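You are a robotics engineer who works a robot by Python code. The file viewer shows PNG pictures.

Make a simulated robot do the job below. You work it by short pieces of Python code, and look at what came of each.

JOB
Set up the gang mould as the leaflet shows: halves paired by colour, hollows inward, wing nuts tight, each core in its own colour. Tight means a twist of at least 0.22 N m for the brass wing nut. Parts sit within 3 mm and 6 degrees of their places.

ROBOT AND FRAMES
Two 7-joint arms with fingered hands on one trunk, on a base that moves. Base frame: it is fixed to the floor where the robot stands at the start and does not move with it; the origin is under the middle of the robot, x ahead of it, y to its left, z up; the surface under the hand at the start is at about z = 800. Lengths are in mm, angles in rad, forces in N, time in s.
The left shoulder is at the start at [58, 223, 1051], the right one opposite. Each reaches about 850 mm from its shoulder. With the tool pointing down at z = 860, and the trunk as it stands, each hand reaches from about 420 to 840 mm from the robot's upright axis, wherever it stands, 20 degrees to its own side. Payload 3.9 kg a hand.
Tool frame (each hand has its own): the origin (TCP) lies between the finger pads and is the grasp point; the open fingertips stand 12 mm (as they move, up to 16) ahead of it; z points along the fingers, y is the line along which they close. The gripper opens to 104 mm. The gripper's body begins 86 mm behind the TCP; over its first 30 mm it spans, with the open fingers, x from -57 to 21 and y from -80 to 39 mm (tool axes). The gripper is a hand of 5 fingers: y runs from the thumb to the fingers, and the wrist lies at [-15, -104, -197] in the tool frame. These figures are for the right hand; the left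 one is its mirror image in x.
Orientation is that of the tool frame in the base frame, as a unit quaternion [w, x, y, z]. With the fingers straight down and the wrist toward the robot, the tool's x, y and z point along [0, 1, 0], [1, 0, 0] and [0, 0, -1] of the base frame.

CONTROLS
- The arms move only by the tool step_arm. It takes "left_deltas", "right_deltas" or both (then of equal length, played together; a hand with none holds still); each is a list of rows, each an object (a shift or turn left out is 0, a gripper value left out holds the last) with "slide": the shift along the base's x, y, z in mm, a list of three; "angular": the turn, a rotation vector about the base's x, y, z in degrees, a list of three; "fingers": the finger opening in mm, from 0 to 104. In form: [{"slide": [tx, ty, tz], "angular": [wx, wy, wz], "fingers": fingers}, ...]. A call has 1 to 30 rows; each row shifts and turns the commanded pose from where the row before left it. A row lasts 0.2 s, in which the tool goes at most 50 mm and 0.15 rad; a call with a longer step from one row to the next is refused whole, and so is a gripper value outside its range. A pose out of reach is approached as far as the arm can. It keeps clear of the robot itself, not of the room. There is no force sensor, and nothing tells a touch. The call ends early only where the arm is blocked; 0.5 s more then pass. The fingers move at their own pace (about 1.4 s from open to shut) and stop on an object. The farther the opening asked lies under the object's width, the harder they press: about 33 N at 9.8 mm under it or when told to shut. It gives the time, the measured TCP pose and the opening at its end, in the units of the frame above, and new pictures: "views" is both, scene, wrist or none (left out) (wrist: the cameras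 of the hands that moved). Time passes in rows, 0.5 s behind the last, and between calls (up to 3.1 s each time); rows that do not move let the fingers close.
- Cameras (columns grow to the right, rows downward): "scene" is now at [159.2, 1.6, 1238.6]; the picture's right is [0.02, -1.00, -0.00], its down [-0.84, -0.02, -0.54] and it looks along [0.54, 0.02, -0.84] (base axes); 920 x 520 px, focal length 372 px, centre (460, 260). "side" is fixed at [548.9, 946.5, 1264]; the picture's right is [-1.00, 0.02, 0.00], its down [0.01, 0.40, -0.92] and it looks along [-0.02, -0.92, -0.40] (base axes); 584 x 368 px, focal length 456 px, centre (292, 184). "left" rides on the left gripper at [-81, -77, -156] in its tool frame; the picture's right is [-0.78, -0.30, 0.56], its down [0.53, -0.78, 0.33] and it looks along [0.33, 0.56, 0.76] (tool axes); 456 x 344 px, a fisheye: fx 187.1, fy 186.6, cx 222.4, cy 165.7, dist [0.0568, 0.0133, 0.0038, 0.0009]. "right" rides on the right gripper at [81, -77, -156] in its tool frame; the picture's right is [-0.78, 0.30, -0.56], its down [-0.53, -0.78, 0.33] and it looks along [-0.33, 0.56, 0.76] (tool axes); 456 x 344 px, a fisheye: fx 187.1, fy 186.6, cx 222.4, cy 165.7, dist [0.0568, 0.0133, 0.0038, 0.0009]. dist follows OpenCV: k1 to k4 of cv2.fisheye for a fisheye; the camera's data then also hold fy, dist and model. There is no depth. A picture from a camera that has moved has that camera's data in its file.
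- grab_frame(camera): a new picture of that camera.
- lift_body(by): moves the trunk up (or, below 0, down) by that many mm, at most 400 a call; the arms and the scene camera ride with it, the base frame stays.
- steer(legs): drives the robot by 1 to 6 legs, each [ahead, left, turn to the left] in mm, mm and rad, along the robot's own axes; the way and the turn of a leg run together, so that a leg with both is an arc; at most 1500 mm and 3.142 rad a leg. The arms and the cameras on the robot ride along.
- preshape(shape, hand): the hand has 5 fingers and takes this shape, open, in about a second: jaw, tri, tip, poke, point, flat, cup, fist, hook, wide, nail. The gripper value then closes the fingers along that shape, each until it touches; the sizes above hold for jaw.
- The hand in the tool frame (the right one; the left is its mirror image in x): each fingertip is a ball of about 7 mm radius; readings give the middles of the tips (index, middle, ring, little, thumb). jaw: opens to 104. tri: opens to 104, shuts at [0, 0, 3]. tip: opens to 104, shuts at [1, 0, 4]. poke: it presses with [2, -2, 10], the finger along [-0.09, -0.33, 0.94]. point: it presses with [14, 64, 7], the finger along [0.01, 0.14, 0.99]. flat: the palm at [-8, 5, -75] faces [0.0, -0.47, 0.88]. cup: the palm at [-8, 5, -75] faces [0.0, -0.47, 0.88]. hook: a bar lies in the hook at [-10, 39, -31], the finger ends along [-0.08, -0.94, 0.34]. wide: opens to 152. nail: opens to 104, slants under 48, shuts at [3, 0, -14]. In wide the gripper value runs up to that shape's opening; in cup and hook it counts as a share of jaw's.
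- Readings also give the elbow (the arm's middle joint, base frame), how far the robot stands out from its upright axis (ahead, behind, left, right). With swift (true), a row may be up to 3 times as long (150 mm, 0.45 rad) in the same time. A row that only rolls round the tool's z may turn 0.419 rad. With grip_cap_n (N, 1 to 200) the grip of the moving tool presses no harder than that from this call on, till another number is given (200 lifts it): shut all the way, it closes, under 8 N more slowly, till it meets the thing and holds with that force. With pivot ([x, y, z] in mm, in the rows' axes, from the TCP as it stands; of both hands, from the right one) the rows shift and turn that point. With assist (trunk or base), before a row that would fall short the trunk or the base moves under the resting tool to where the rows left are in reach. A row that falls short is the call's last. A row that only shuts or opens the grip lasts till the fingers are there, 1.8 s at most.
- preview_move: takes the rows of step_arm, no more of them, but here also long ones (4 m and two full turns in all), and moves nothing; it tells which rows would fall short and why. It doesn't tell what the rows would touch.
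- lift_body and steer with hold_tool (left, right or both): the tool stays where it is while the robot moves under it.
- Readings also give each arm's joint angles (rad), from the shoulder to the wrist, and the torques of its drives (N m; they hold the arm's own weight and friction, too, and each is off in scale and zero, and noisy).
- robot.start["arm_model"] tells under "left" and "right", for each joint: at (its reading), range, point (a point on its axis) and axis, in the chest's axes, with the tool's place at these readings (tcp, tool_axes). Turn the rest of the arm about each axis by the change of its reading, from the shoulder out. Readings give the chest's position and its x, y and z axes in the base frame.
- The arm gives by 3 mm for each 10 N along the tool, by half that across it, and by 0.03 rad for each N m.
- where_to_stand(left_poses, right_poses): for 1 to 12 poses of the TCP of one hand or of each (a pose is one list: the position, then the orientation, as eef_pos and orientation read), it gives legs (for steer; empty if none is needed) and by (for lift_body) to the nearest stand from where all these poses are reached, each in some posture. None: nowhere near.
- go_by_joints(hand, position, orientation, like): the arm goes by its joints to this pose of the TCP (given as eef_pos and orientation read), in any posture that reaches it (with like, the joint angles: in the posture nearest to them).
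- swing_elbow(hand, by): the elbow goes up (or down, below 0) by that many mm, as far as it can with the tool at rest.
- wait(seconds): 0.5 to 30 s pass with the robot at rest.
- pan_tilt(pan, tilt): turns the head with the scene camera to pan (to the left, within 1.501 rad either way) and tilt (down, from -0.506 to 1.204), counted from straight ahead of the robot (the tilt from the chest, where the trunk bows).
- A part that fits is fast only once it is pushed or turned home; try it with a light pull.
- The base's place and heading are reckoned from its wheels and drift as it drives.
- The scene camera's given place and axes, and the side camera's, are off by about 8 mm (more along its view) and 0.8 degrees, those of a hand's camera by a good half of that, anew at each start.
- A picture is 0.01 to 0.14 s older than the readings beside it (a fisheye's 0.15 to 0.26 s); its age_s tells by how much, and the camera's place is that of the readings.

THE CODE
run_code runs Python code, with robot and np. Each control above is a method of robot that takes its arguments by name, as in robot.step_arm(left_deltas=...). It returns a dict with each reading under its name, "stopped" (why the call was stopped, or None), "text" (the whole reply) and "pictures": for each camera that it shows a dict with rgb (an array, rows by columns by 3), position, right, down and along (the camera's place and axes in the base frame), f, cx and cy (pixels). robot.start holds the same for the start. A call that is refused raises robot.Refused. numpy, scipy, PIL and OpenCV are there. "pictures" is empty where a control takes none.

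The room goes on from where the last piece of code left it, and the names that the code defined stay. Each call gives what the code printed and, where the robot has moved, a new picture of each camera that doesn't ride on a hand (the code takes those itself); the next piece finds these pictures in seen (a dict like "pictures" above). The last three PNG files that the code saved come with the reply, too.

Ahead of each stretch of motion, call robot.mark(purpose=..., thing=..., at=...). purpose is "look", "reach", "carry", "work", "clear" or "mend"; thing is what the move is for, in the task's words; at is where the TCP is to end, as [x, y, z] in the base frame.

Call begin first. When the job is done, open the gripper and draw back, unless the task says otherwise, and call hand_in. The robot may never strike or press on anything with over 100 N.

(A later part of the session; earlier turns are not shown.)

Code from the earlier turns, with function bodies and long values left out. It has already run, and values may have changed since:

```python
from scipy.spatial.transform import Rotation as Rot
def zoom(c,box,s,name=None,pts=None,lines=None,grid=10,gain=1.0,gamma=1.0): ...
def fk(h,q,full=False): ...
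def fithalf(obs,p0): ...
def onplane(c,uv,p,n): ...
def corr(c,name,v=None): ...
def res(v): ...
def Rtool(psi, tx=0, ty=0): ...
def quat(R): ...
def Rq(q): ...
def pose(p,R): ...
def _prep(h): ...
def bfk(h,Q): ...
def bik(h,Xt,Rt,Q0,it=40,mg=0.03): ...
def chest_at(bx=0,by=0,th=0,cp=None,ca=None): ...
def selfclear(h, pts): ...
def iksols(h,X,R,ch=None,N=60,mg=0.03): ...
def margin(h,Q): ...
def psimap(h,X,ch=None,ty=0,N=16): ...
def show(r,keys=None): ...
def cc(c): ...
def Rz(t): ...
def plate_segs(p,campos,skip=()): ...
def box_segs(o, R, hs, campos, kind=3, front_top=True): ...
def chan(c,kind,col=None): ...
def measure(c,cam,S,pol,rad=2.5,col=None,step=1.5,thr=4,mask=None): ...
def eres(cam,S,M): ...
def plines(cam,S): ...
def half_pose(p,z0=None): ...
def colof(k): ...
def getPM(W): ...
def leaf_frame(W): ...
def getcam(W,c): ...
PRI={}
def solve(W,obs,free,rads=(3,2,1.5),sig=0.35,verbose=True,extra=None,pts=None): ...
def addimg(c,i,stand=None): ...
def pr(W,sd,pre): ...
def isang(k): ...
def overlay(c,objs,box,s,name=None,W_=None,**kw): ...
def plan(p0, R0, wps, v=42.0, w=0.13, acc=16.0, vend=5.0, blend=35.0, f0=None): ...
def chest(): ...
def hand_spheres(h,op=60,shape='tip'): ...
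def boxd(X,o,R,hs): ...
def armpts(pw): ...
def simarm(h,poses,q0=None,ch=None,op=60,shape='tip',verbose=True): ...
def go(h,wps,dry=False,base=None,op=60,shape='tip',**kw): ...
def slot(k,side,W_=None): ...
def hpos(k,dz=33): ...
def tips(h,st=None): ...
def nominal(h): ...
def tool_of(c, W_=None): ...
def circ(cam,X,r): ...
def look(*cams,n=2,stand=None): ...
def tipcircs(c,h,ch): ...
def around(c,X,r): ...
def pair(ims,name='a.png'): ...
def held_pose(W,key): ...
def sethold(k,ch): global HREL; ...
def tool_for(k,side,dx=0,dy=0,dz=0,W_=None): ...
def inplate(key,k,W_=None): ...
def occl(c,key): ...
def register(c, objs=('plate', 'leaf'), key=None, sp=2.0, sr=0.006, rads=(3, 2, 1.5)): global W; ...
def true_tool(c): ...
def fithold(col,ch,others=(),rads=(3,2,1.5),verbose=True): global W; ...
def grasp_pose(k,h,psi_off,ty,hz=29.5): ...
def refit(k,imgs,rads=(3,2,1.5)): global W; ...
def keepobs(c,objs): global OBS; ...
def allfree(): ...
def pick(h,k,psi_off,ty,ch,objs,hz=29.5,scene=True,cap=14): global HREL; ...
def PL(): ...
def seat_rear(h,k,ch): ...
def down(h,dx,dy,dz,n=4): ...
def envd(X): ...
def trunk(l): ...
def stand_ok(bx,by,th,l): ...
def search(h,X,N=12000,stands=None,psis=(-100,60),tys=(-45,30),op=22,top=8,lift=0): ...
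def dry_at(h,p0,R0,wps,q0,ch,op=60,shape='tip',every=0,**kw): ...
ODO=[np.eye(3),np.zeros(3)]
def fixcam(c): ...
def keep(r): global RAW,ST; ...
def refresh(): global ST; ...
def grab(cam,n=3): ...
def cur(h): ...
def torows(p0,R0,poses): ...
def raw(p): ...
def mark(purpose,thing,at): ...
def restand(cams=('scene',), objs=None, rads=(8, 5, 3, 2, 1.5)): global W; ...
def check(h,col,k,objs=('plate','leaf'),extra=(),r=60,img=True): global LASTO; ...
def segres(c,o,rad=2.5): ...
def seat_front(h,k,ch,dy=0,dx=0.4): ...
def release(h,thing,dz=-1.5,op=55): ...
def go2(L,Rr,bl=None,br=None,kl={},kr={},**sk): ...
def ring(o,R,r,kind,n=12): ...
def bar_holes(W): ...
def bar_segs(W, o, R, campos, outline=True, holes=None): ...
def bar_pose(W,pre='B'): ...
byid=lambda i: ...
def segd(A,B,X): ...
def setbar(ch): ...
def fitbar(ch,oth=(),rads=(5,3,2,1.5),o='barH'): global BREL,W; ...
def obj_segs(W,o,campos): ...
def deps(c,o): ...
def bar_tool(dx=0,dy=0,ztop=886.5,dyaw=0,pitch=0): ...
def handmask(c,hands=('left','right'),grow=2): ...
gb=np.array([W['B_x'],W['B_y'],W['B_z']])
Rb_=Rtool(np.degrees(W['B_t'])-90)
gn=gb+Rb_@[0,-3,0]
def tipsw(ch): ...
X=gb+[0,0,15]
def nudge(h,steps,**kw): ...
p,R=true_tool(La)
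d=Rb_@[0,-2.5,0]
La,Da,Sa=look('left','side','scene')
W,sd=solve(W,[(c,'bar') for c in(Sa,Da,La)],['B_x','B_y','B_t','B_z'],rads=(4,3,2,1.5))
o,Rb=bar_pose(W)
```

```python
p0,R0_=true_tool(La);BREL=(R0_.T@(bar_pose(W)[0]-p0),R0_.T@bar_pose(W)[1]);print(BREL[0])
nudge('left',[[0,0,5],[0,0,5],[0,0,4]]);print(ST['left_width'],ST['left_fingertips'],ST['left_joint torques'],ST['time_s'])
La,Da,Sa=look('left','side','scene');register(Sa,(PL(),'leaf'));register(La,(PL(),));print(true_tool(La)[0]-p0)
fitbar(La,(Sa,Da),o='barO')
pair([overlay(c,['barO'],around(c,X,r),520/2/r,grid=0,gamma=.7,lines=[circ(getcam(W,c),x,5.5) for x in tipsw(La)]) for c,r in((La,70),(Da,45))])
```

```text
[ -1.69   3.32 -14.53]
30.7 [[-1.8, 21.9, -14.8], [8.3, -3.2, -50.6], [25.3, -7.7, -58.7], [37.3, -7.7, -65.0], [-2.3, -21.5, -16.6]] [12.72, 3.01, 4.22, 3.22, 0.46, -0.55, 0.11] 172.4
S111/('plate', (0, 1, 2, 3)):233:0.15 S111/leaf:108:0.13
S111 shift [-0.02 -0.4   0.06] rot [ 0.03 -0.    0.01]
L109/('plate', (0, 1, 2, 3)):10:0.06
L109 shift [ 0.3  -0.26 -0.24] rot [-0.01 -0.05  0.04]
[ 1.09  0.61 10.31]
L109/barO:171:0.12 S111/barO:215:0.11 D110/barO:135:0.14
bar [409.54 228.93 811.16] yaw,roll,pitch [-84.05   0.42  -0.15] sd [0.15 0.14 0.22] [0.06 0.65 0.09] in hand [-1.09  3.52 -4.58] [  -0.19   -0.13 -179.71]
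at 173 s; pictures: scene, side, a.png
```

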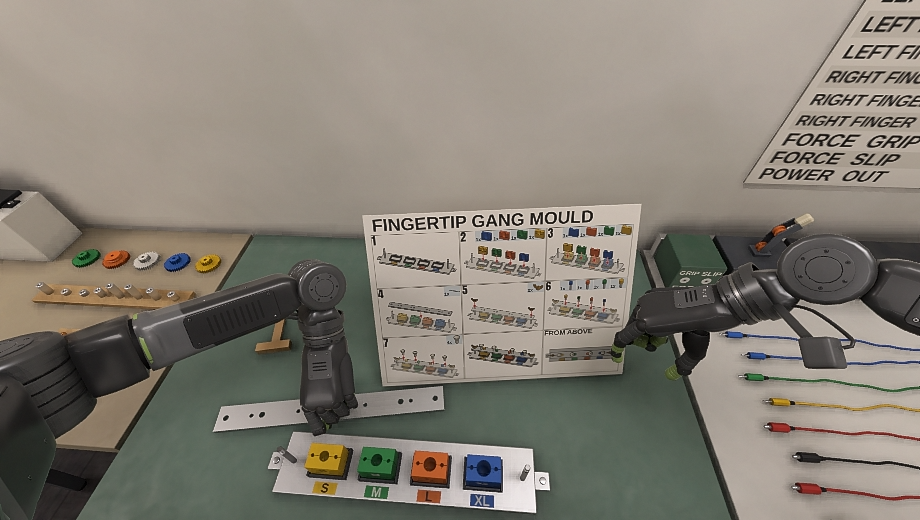

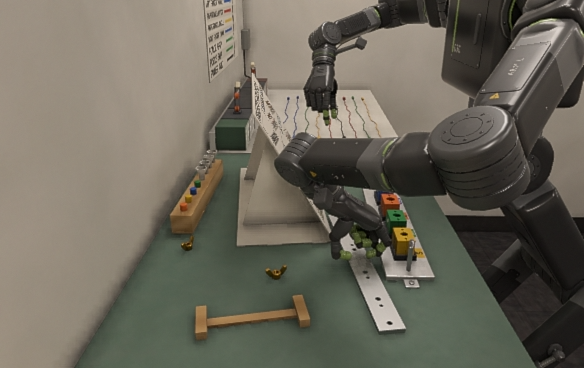

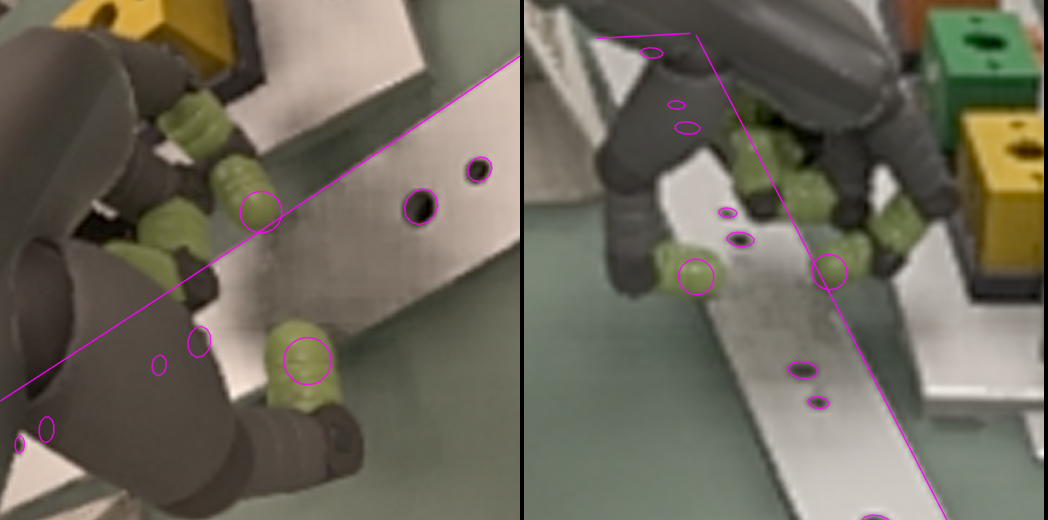

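```python
W.update(B_x=W['BH_x'],B_y=W['BH_y'],B_t=W['BH_t'],B_z=810.85)
gb=np.array([W['B_x'],W['B_y'],W['B_z']]);Rb_=Rtool(np.degrees(W['B_t'])-90)
mark('mend','clamp bar',gb)
go('left',[(gb+[3,0,62],Rb_)],base=true_tool(La),v=25,acc=12)
keep(robot.preshape(shape='tri',hand='left'))
keep(robot.step_arm(left_deltas=[{'fingers':46}],grip_cap_n=20));print(ST['left_width'],ST['left_fingertips'])
La=look('left');register(La,(PL(),'bar'))
gt=gb+Rb_@[0,-1,0];gt[2]=803+9.3
go('left',[(gt+[0,0,30],Rb_),(gt+[0,0,10],Rb_)],base=true_tool(La),v=14,acc=7,vend=3,blend=4)
La,Da=look('left','side');register(La,(PL(),'bar'));p,R=true_tool(La);print(p-gt,ST['left_joint torques'])
def tipsw(ch,k=(0,4)):
    p,R=true_tool(ch);return np.array(ST[ch['name']+'_fingertips'])[list(k)]@R.T+p
o,Rb=bar_pose(W);print('tips in bar frame',(tipsw(La,(0,1,4))-o)@Rb)
pair([overlay(c,['bar'],around(c,X,r),520/2/r,grid=0,gamma=.7,lines=[circ(getcam(W,c),x,5.5) for x in tipsw(La,(0,1,4))]) for c,r in((La,70),(Da,45))])
```

```text
left at [412.43 228.48 873.27] err [-0.11 -0.45  0.42] [ 0.22 -0.25  0.22] w 0.1 q [1.002, 0.831, -1.309, 1.785, 1.717, -1.808, -2.066] elb [320.0, 454.7, 1105.9] t 174.1
45.0 [[-9.6, 28.7, 4.2], [9.6, 29.8, 4.0], [25.5, -6.5, -54.9], [35.6, -7.7, -61.9], [-0.2, -30.1, 2.9]]
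L112/('plate', (0, 1, 2, 3)):16:0.23 L112/bar:193:0.07
L112 shift [-0.27 -0.17 -0.6 ] rot [-0.05 -0.01 -0.04]
left at [409.24 229.38 822.99] err [-1.3   0.35  0.69] [ 0.01 -0.08  0.07] w 45.9 q [0.942, 0.799, -1.37, 1.696, 1.639, -1.721, -2.15] elb [316.3, 445.6, 1089.5] t 178.3
L113/('plate', (0, 1, 2, 3)):12:0.12 L113/bar:180:0.11
L113 shift [ 0.27 -0.28 -0.44] rot [ 0.07 -0.07  0.04]
[-0.77  0.2  10.07] [12.27, 3.67, 4.32, 3.4, 0.42, -0.43, 0.08]
tips in bar frame [[ -9.53 -30.05   7.25]
 [  9.37 -29.51   7.43]
 [ -0.64  31.26   8.21]]
at 178 s; pictures: scene, side, a.png
```

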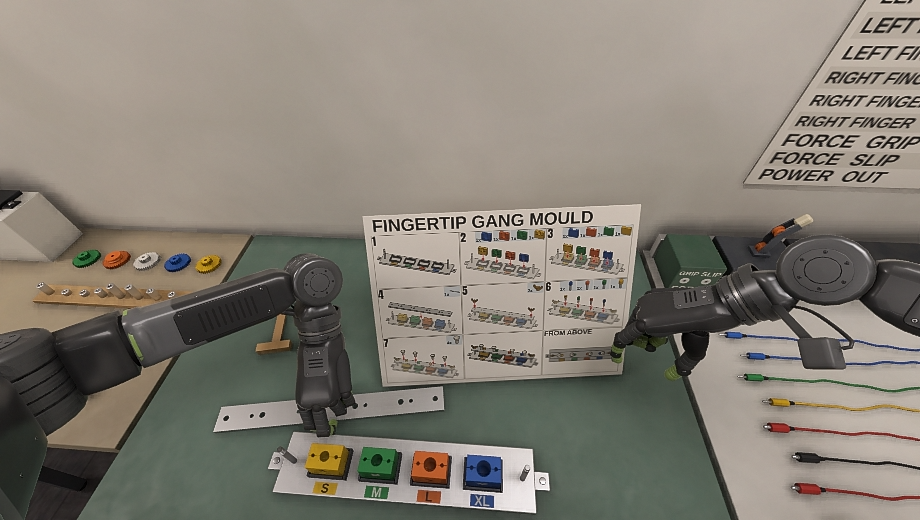

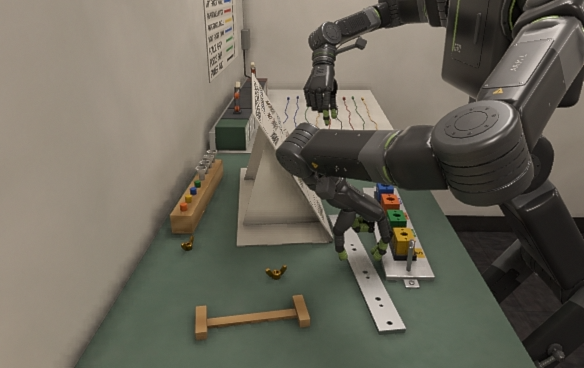

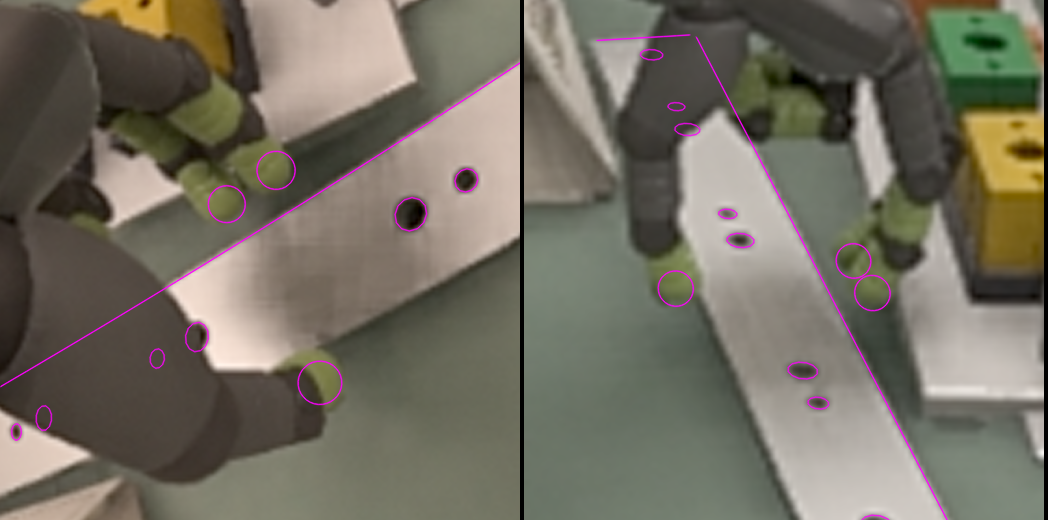

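```python
keep(robot.step_arm(left_deltas=[{'slide':[0.3,0,-5],'fingers':42},{'slide':[0,0,-4.5]},{'slide':[0,0,-3.5]}]))
La=look('left');register(La,(PL(),'bar'));print(true_tool(La)[0]-gt,ST['left_joint torques'],ST['left_fingertips'],ST['left_width']);print('tips in bar frame',(tipsw(La,(0,1,4))-o)@Rb)
keep(robot.step_arm(left_deltas=[{'fingers':15}],grip_cap_n=18));print(ST['left_width'],ST['left_fingertips'],ST['left_joint torques'],ST['time_s'])
La,Da,Sa=look('left','side','scene');register(Sa,(PL(),'leaf'));register(La,(PL(),))
W,sd=solve(W,[(c,'bar') for c in(Sa,Da,La)],['B_x','B_y','B_t','B_z'],rads=(3,2,1.5));pr(W,sd,'B')
o,Rb=bar_pose(W);print('tips in bar frame',(tipsw(La,(0,1,4))-o)@Rb)
pair([overlay(c,['bar'],around(c,X,r),520/2/r,grid=0,gamma=.7,lines=[circ(getcam(W,c),x,5.5) for x in tipsw(La,(0,1,4))]) for c,r in((La,70),(Da,35))])
```

```text
L115/('plate', (0, 1, 2, 3)):10:0.06 L115/bar:180:0.10
L115 shift [-0.29 -0.61 -0.2 ] rot [ 0.05 -0.02  0.06]
[-0.83 -0.14 -0.97] [11.04, 3.84, 3.46, 2.91, 0.17, -0.19, 0.05] [[-9.1, 26.2, 4.3], [8.6, 27.8, 4.5], [25.5, -6.5, -54.9], [35.6, -7.7, -61.9], [-0.2, -27.3, 3.1]] 41.7
tips in bar frame [[ -8.97 -26.05  -3.87]
 [  8.73 -27.61  -4.06]
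 [ -0.21  27.47  -2.58]]
35.2 [[-9.5, 23.5, 4.5], [8.7, 24.2, 3.7], [25.5, -6.5, -54.9], [35.6, -7.7, -61.9], [-0.4, -27.1, 2.4]] [11.16, 3.13, 3.31, 2.4, 0.2, -0.08, 0.02] 179.9
S118/('plate', (0, 1, 2, 3)):233:0.18 S118/leaf:108:0.15
S118 shift [-0.14 -0.43  0.11] rot [ 0.04 -0.    0.01]
L116/('plate', (0, 1, 2, 3)):9:0.10
L116 shift [-0.42  0.13  0.43] rot [ 0.    0.07 -0.02]
S118/bar:207:0.15 D117/bar:150:0.09 L116/bar:174:0.11
B_x=409.89(0.10), B_y=229.21(0.13), B_t=-83.92(0.05), B_z=810.83(0.15)
tips in bar frame [[ -9.73 -25.54  -3.75]
 [  8.47 -26.23  -2.97]
 [ -0.65  25.06  -1.59]]
at 180 s; pictures: scene, side, a.png
```

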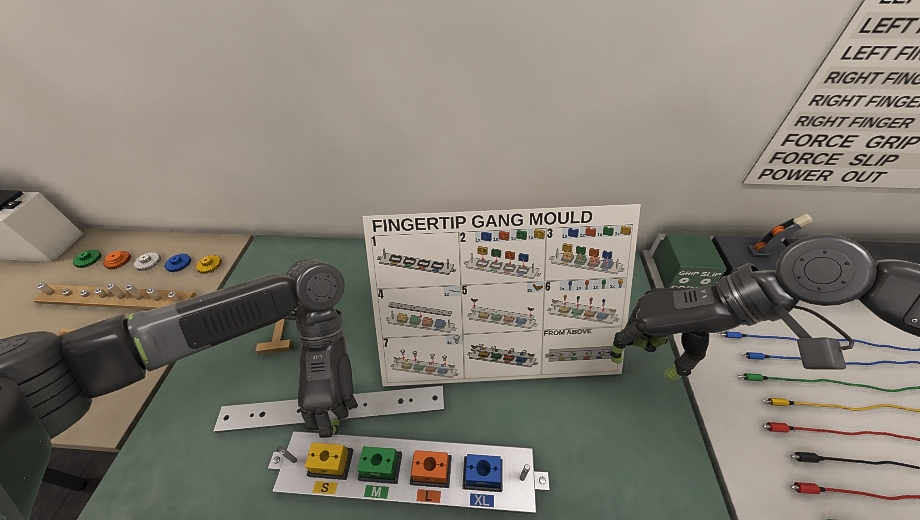

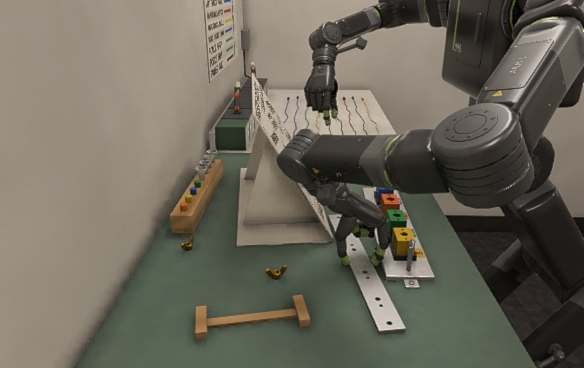

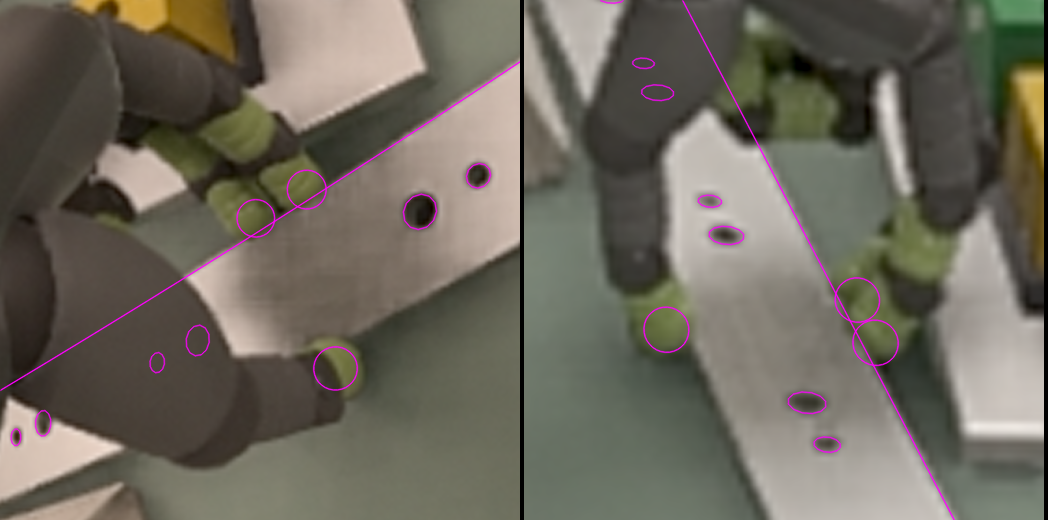

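```python
p0,R0_=true_tool(La);BREL=(R0_.T@(bar_pose(W)[0]-p0),R0_.T@bar_pose(W)[1]);print(BREL[0])
nudge('left',[[0,0,5],[0,0,5],[0,0,4]]);print(ST['left_width'],ST['left_fingertips'],ST['left_joint torques'],ST['time_s'])
def barcheck(img=False,cams=('side','scene')):
    La=look('left');oth=[look(c) for c in cams];register(La,(PL(),),rads=(2,1.5))
    for c in oth:
        if c['name']!='side':register(c,(PL(),'leaf'),rads=(2,1.5))
    fitbar(La,oth,o='barO',rads=(4,2,1.5));return [La]+oth
cs=barcheck()
keep(robot.wait(seconds=1.5));print(ST['time_s'],ST['left_width'])
cs2=barcheck()
pair([zoom(c,(170,150,300,280),4,grid=0,gamma=.7) for c in(La,cs[0],cs2[0])])
```

```text
[ 0.24 -2.04  0.78]
26.9 [[-7.0, 21.2, 2.4], [8.8, 20.9, 3.3], [25.6, -5.6, -63.6], [36.3, -6.6, -69.3], [0.2, -20.1, 3.2]] [13.81, 3.68, 4.82, 3.93, 0.69, -0.67, 0.1] 181.0
L119/('plate', (0, 1, 2, 3)):12:0.12
L119 shift [ 0.39 -0.2  -0.34] rot [-0.01 -0.07  0.03]
S121/('plate', (0, 1, 2, 3)):236:0.19 S121/leaf:108:0.18
S121 shift [ 0.05 -0.54  0.04] rot [ 0.05 -0.01  0.01]
L119/barO:169:0.35 D120/barO:136:0.24 S121/barO:198:0.23
bar [413.5  229.02 818.54] yaw,roll,pitch [-84.97  -3.49  -1.31] sd [0.17 0.15 0.25] [0.07 0.82 0.12] in hand [ 0.72 -2.97  2.46] [  1.03   1.48 176.81]
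182.5 26.8
L122/('plate', (0, 1, 2, 3)):13:0.14
L122 shift [ 0.14 -0.1  -0.1 ] rot [ 0.01 -0.02  0.02]
S124/('plate', (0, 1, 2, 3)):235:0.18 S124/leaf:108:0.17
S124 shift [ 0.01 -0.54  0.1 ] rot [ 0.04 -0.    0.01]
L122/barO:170:0.18 D123/barO:136:0.13 S124/barO:200:0.17
bar [413.19 228.88 819.16] yaw,roll,pitch [-84.84  -6.19  -1.56] sd [0.15 0.14 0.24] [0.06 0.75 0.11] in hand [ 0.7  -3.54  2.44] [  0.91   1.73 174.16]
at 182 s; pictures: scene, side, a.png
```

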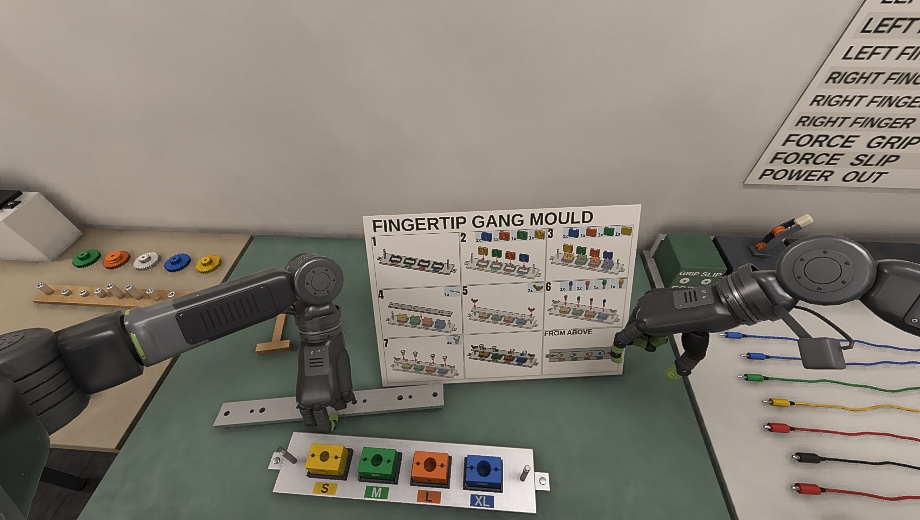

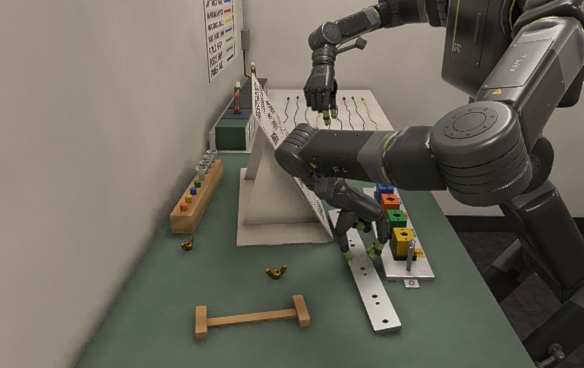

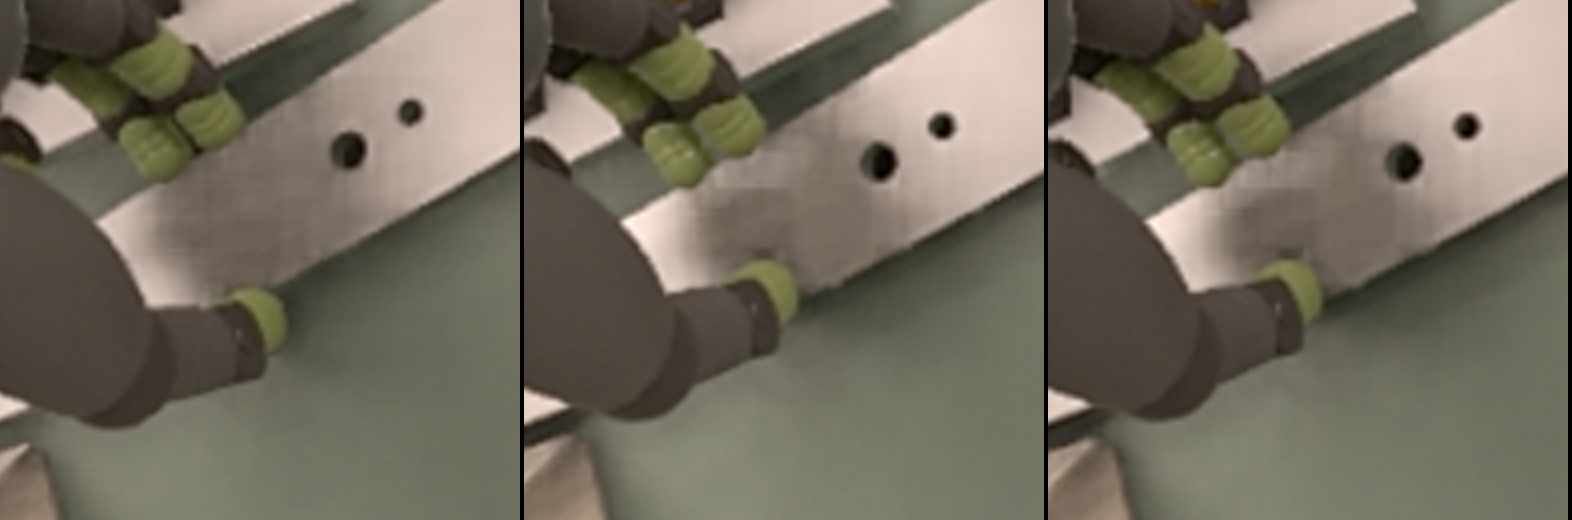

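```python
def fitbar(ch,oth=(),rads=(5,3,2,1.5),o='barH',sa=.02,sz=1.5):
    global W,BREL
    setbar(ch);PRI['BH_a']=(W['BH_a'],sa);PRI['BH_z']=(W['BH_z'],sz);W,sd=solve(W,[(c,o) for c in(ch,)+tuple(oth)],['BH_'+k for k in'xyztab'],rads=rads)
    p,R=true_tool(ch);b,Rb=bar_pose(W,'BH');BREL=(R.T@(b-p),R.T@Rb)
    print('bar',b,'yaw,roll,pitch',np.degrees([W['BH_t'],W['BH_a'],W['BH_b']]),'sd',np.array([sd['BH_'+k] for k in'xyz']),np.degrees([sd['BH_'+k] for k in'tab']),'in hand',BREL[0],np.degrees(Rot.from_matrix(BREL[1]).as_euler('ZYX')))
for cs_ in(cs,cs2):
    fitbar(cs_[0],cs_[1:],o='barO',rads=(3,2,1.5,1.5),sa=.5,sz=5)
b,Rb=bar_pose(W,'BH')
print('bottom corners z',[(sx,sy,round((b+Rb@[sx*187,sy*20.2,-7.8])[2],1)) for sx in(-1,1) for sy in(-1,1)])
print('tips in bar frame',(tipsw(cs2[0],(0,1,4))-b)@Rb)
pair([overlay(cs2[1],['barO'],(320,200,430,345),5,grid=0,gamma=.8),overlay(cs2[2],['barO'],(205,370,455,445),4,grid=0)])
```

```text
L119/barO:171:0.24 D120/barO:133:0.19 S121/barO:197:0.20
bar [414.26 228.97 818.44] yaw,roll,pitch [-84.9   -9.04  -1.3 ] sd [0.17 0.15 0.24] [0.06 0.99 0.11] in hand [ 0.85 -3.72  2.56] [  0.96   1.47 171.26]
L122/barO:171:0.12 D123/barO:132:0.10 S124/barO:198:0.13
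bar [413.55 228.89 819.19] yaw,roll,pitch [-84.83  -9.16  -1.6 ] sd [0.16 0.14 0.23] [0.06 0.89 0.1 ] in hand [ 0.73 -3.91  2.41] [  0.9    1.77 171.19]
bottom corners z [(-1, -1, np.float64(809.5)), (-1, 1, np.float64(803.1)), (1, -1, np.float64(819.9)), (1, 1, np.float64(813.5))]
tips in bar frame [[ -7.33 -24.96  -3.63]
 [  8.43 -24.21  -4.92]
 [ -0.8   16.11   1.72]]
at 182 s; pictures: a.png
```

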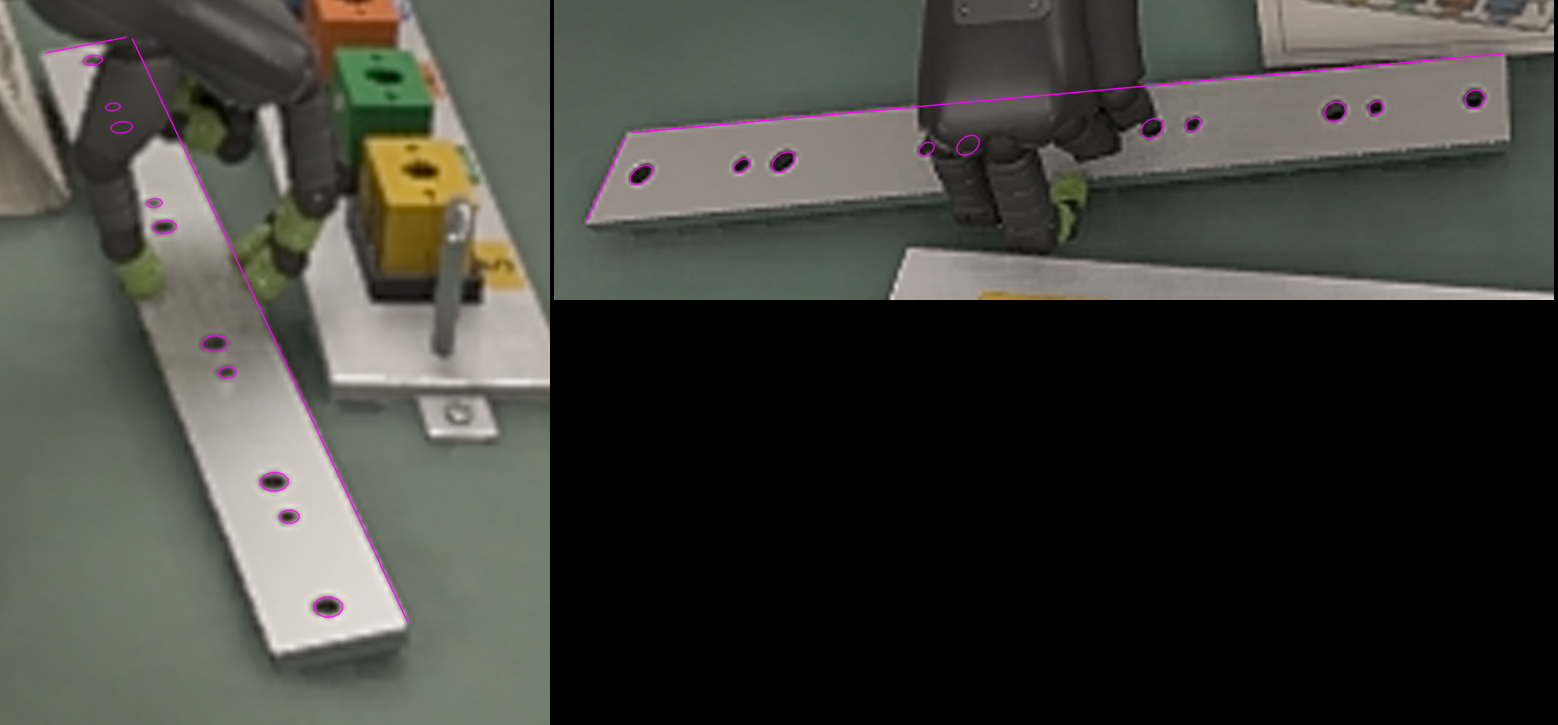

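```python
def right_grasp(b,Rb,s=158,deep=6.5):
    y=Rb[:,1];x=-Rb[:,0];R=np.stack([x,y,np.cross(x,y)],1)      # thumb in front, index behind
    return b+Rb@[s,0,-deep]-R@[0,-0.5,3.5],R
b,Rb=bar_pose(W,'BH')
b2=b+[-10,0,1];Rb2=Rz(np.radians(-3))@Rb
g,Rg=right_grasp(b2,Rb2);print(g,Rg)
pr0=cur('right')
wr=[((385,-70,915),Rtool(28,0,5),52),(g+[-6,-15,55],Rg),(g+[0,0,30],Rg)]
dry_at('right',*pr0,wr+[(g,Rg),(g+[0,0,22],Rtool(2))],None,chest(),op=52,every=4)
go('right',wr+[(g,Rg),(g+[0,0,22],Rtool(2))],dry=True,op=52)
C,r=hand_spheres('right',52);Cl,rl=hand_spheres('left',28,'tri');pl,Rl=cur('left')
A=C@Rg.T+g;B=Cl@Rl.T+pl+[-10,0,0];print('hands apart',(np.linalg.norm(A[:,None]-B,axis=2)-r[:,None]-rl).min())
```

```text
[409.56  70.99 821.56] [[-0.04  0.99 -0.16]
 [ 1.    0.03 -0.03]
 [-0.03 -0.16 -0.99]]
sim: rows 18 max err 0.0 end q [ 0.9   0.12 -1.67  1.97  0.24 -1.79  1.7 ] elbow [ 373. -243. 1024.] {('hand', 'leaf'): (1, 14, 13), ('hand', 'gusset'): (3, 14, 13), ('hand', 'table'): (6, 14, 12)}
   margins [1.71 0.52 0.89 0.01 1.   0.16 1.3 ] self 65 min elbow bend 1.88
    [ 1.25  1.37 -1.54  2.13  1.86 -0.86 -0.57] [ 199. -539. 1205.] [ 423. -346. 1140.]
    [ 1.18  1.21 -1.6   2.42  0.95 -0.8   0.58] [ 243. -521. 1179.] [ 357. -246. 1125.]
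    [ 1.    0.7  -1.57  2.46  0.42 -1.44  1.34] [ 339. -419. 1088.] [ 310. -118. 1107.]
    [ 0.95  0.18 -1.53  2.06  0.47 -1.85  1.61] [ 382. -262. 1039.] [ 330.   32. 1090.]
    [ 0.9   0.12 -1.66  1.95  0.26 -1.78  1.69] [ 372. -243. 1023.] [ 311.   53. 1040.]
sim: rows 18 max err 0.0 end q [ 0.9   0.12 -1.67  1.97  0.24 -1.79  1.7 ] elbow [ 373. -243. 1024.] {('hand', 'leaf'): (1, 14, 13), ('hand', 'gusset'): (3, 14, 13), ('hand', 'table'): (6, 14, 12)}
every row is in reach
hands apart 47.4629473927682
at 182 s; pictures: scene, side
```

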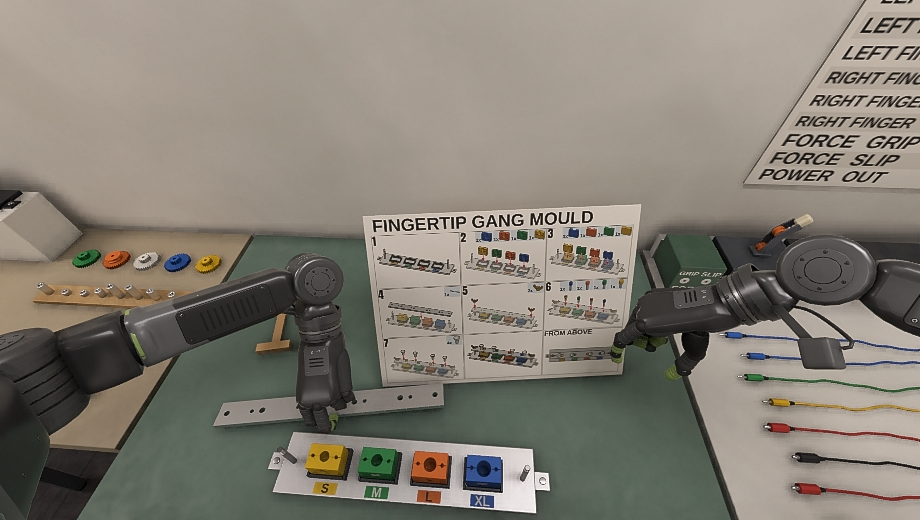

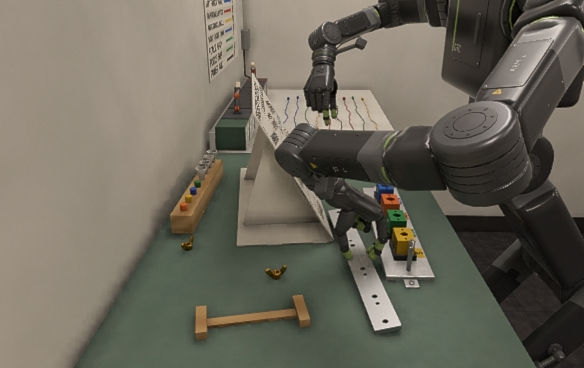

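```python
piv=b+Rb@[-187,20,-7.8];Q=Rz(np.radians(-4.6));pl,Rl=true_tool(cs2[0])
b2=piv+Q@(b-piv);Rb2=Q@Rb;g,Rg=right_grasp(b2,Rb2);print(g)
mark('mend','clamp bar',g)
go2([(piv+Q@(pl-piv)+[0,0,.5],Q@Rl)],[((385,-70,910),Rtool(30,0,5),51),(g+[-6,-15,55],Rg),(g+[0,0,28],Rg)],bl=(pl,Rl),kl=dict(v=4,acc=2,vend=2),kr=dict(f0=54))
print(ST['left_width'],ST['left_fingertips'])
La,Ra,Sa,Da=look('left','right','scene','side')
register(La,(PL(),));register(Ra,(PL(),'leaf'));register(Sa,(PL(),'leaf'))
fitbar(La,(Ra,Sa,Da),o='barO',rads=(4,3,2,1.5),sa=.5,sz=5);b,Rb=bar_pose(W,'BH')
print('bottom corners z',[(sx,sy,round(float((b+Rb@[sx*187,sy*20.2,-7.8])[2]),1)) for sx in(-1,1) for sy in(-1,1)])
pair([overlay(Ra,['barO'],(60,20,340,300),2.2,grid=0,gamma=.8),overlay(Da,['barO'],(300,150,440,345),3.2,grid=0,gamma=.8)])
```

```text
[400.11  71.61 820.56]
left [394.48 231.33 822.89] err [-0.13  1.09  0.77] q [0.935, 0.806, -1.381, 1.756, 1.618, -1.749, -2.164] elb [316.9, 442.8, 1088.7]
right [400.28  71.19 848.15] err [ 0.17 -0.42 -0.41] q [0.878, 0.105, -1.56, 1.936, 0.398, -1.838, 1.635] elb [371.2, -235.2, 1019.0]
26.4 [[-7.3, 22.1, 3.8], [8.7, 21.6, 4.7], [24.5, -3.5, -64.9], [37.9, -5.2, -70.0], [-1.7, -20.2, 2.6]]
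L125/('plate', (0, 1, 2, 3)):8:0.17
L125 shift [ 0.11  0.19 -0.23] rot [ 0.02 -0.03 -0.01]
R126/('plate', (0, 1, 2, 3)):232:0.14 R126/leaf:27:0.14
R126 shift [-0.01  1.88 -0.27] rot [-0.06  0.13  0.15]
S127/('plate', (0, 1, 2, 3)):212:0.18 S127/leaf:106:0.18
S127 shift [ 0.01 -0.32  0.07] rot [0.03 0.01 0.01]
L125/barO:170:0.15 R126/barO:103:0.12 S127/barO:98:0.31 D128/barO:140:0.20
bar [398.31 231.42 819.57] yaw,roll,pitch [-87.79  -8.55  -1.57] sd [0.14 0.15 0.21] [0.05 0.86 0.1 ] in hand [ 0.27 -3.68  3.  ] [ -0.89   1.65 171.76]
bottom corners z [(-1, -1, 809.7), (-1, 1, 803.7), (1, -1, 820.0), (1, 1, 814.0)]
at 187 s; pictures: scene, side, a.png
```

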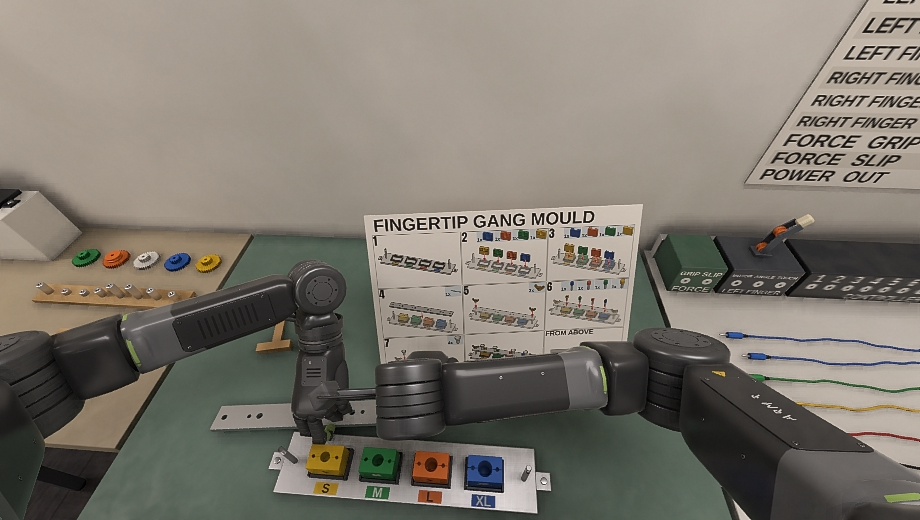

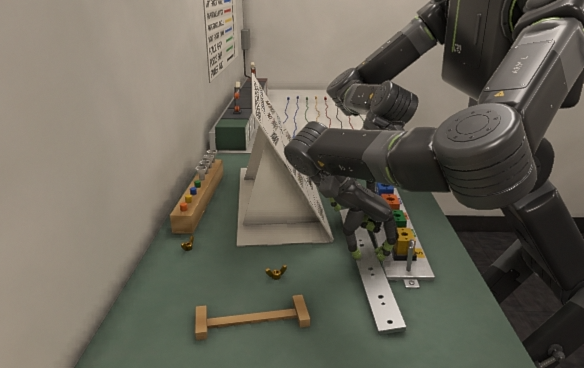

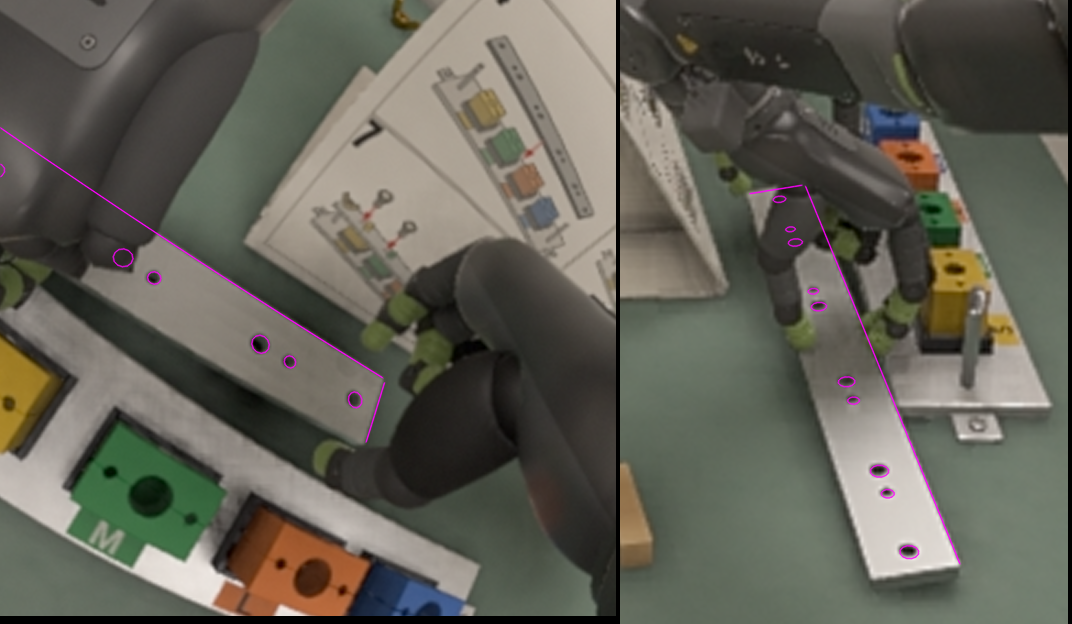

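```python
g,Rg=right_grasp(b,Rb,158,7.5);print(g);mark('mend','clamp bar',g)
go('right',[(g+[0,0,15],Rg,48),(g,Rg)],base=true_tool(Ra),f0=51,v=12,acc=6,vend=3,blend=4)
Ra=look('right');register(Ra,(PL(),'leaf'));print('tips in bar frame',(tipsw(Ra)-b)@Rb)
e=(tipsw(Ra)-b)@Rb
assert abs(e[:,1].mean())<3 and -10<e[:,2].mean()<-5
keep(robot.step_arm(right_deltas=[{'fingers':15}],grip_cap_n=16));print(ST['right_width'],ST['left_width'])
La,Ra,Da=look('left','right','side');register(La,(PL(),));register(Ra,(PL(),'leaf'))
fitbar(La,(Ra,Da),o='barO',rads=(4,3,2,1.5),sa=.5,sz=5);b,Rb=bar_pose(W,'BH');print('tips in bar frame',(tipsw(Ra)-b)@Rb)
pair([overlay(Ra,['barO'],(140,120,300,280),3.5,grid=0,gamma=.8)])
```

```text
[404.3   73.48 819.88]
right at [404.66  72.51 820.28] err [ 0.36 -0.98  0.4 ] [ 0.27  0.21 -0.16] w 47.8 q [0.85, 0.126, -1.595, 1.883, 0.349, -1.742, 1.618] elb [365.5, -244.8, 1012.5] t 188.1
R129/('plate', (0, 1, 2, 3)):215:0.12 R129/leaf:22:0.19
R129 shift [ 0.27  0.77 -0.57] rot [-0.14  0.11  0.17]
tips in bar frame [[158.12  31.53  -7.99]
 [158.57 -31.37  -7.34]]
34.2 26.4
L130/('plate', (0, 1, 2, 3)):7:0.12
L130 shift [ 0.17 -0.01 -0.19] rot [ 0.   -0.03  0.  ]
R131/('plate', (0, 1, 2, 3)):212:0.13 R131/leaf:22:0.19
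R131 shift [ 0.18  0.44 -0.85] rot [-0.12  0.12  0.18]
L130/barO:165:0.14 R131/barO:91:0.15 D132/barO:138:0.12
bar [398.14 231.19 819.9 ] yaw,roll,pitch [-87.58  -8.4   -1.71] sd [0.14 0.16 0.22] [0.06 0.86 0.1 ] in hand [ 0.67 -3.43  2.73] [ -1.02   1.77 171.91]
tips in bar frame [[157.82  22.88  -9.17]
 [158.56 -25.72  -8.27]]
at 189 s; pictures: scene, side, a.png
```

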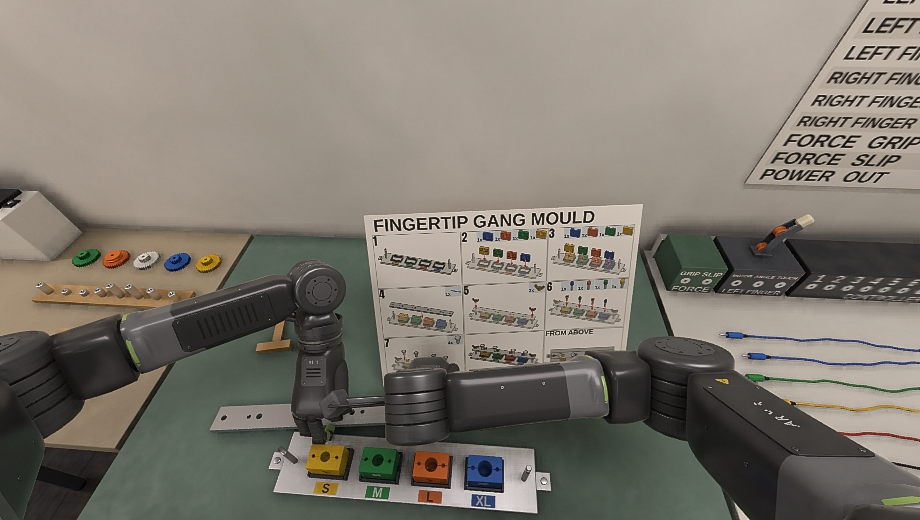

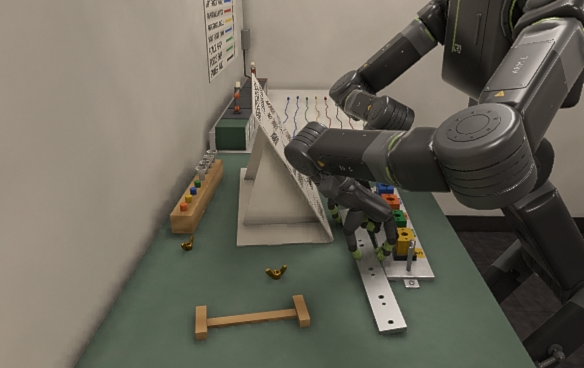

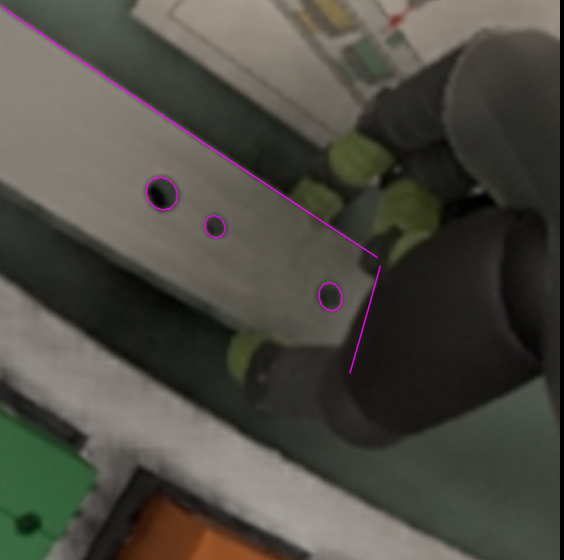

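```python
pr0=true_tool(Ra);pl0=true_tool(La)
relR=(Rb.T@(pr0[0]-b),Rb.T@pr0[1])
yaw=W['BH_t']+np.radians(1.3);Rb2=Rz(yaw)@Rot.from_euler('y',-5.2,degrees=True).as_matrix()
lend=b+Rb@[-187,0,-7.8];lend[2]=803.;b2=lend-Rb2@[-187,0,-7.8]
def left_grasp(b,Rb,deep=8.):
    R=np.stack([Rb[:,0],-Rb[:,1],-Rb[:,2]],1);return b+Rb@[0,0,-deep]-R@[0,-0.3,3.6],R
gl,Rgl=left_grasp(b2,Rb2);print(b2,gl,pl0[0])
mark('mend','clamp bar',gl)
go('left',[(pl0[0]+[4.5,0,2],pl0[1],42)],base=pl0,f0=26,v=2,acc=2,vend=2)
La,Ra=look('left','right');print(ST['left_width'],ST['right_width'])
go2([(gl,Rgl,43)],[(b2+Rb2@relR[0],Rb2@relR[1])],br=pr0,kl=dict(v=5,w=.025,acc=3,vend=2,f0=42),kr=dict(v=8,w=.04,acc=4,vend=3))
La,Ra,Da=look('left','right','side');register(La,(PL(),));register(Ra,(PL(),'leaf'))
p,R=true_tool(La);BREL=(R.T@(b2-p),R.T@Rb2)
fitbar(La,(Ra,Da),o='barO',rads=(5,3,2,1.5),sa=.5,sz=5);b,Rb=bar_pose(W,'BH');print('right tips',(tipsw(Ra)-b)@Rb,'left tips',(tipsw(La,(0,1,4))-b)@Rb,ST['right_width'])
pair([overlay(La,['barO'],(140,120,330,280),3.3,grid=0,gamma=.8),overlay(Da,['barO'],(320,180,440,345),3.2,grid=0,gamma=.8)])
```

```text
[401.16 232.53 827.72] [400.88 232.12 823.33] [394.71 231.78 822.65]
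left at [400.23 230.21 826.28] err [ 1.02 -1.57  1.64] [-0.06 -0.03 -0.  ] w 43.9 q [0.944, 0.799, -1.377, 1.744, 1.623, -1.758, -2.171] elb [314.4, 448.2, 1091.2] t 190.5
43.9 33.4
left [400.01 234.41 821.36] err [-0.87  2.3  -1.97] q [0.908, 0.85, -1.34, 1.74, 1.658, -1.695, -2.248] elb [301.3, 457.0, 1088.8]
right [409.8   72.83 838.45] err [-2.25 -1.48  1.62] q [0.895, 0.08, -1.676, 1.916, 0.246, -1.838, 1.646] elb [374.2, -228.8, 1019.9]
L135/('plate', (0, 1, 2, 3)):9:0.11
L135 shift [-0.21  0.01  0.24] rot [-0.01  0.04 -0.01]
R136/('plate', (0, 1, 2, 3)):250:0.14 R136/leaf:57:0.19
R136 shift [ 1.21  1.28 -0.98] rot [-0.09  0.19  0.12]
L135/barO:180:0.15 R136/barO:78:0.13 D137/barO:146:0.17
bar [402.1  233.42 828.09] yaw,roll,pitch [-87.17   0.05  -5.  ] sd [0.17 0.18 0.2 ] [0.06 0.78 0.09] in hand [ 1.72 -2.32 -6.3 ] [   0.54   -0.28 -179.77]
right tips [[158.62  22.94  -8.66]
 [158.97 -25.05  -7.44]] left tips [[-10.08 -30.36 -10.43]
 [  7.52 -30.49  -9.85]
 [ -1.83  27.02  -9.02]] 33.3
at 192 s; pictures: scene, side, a.png
```

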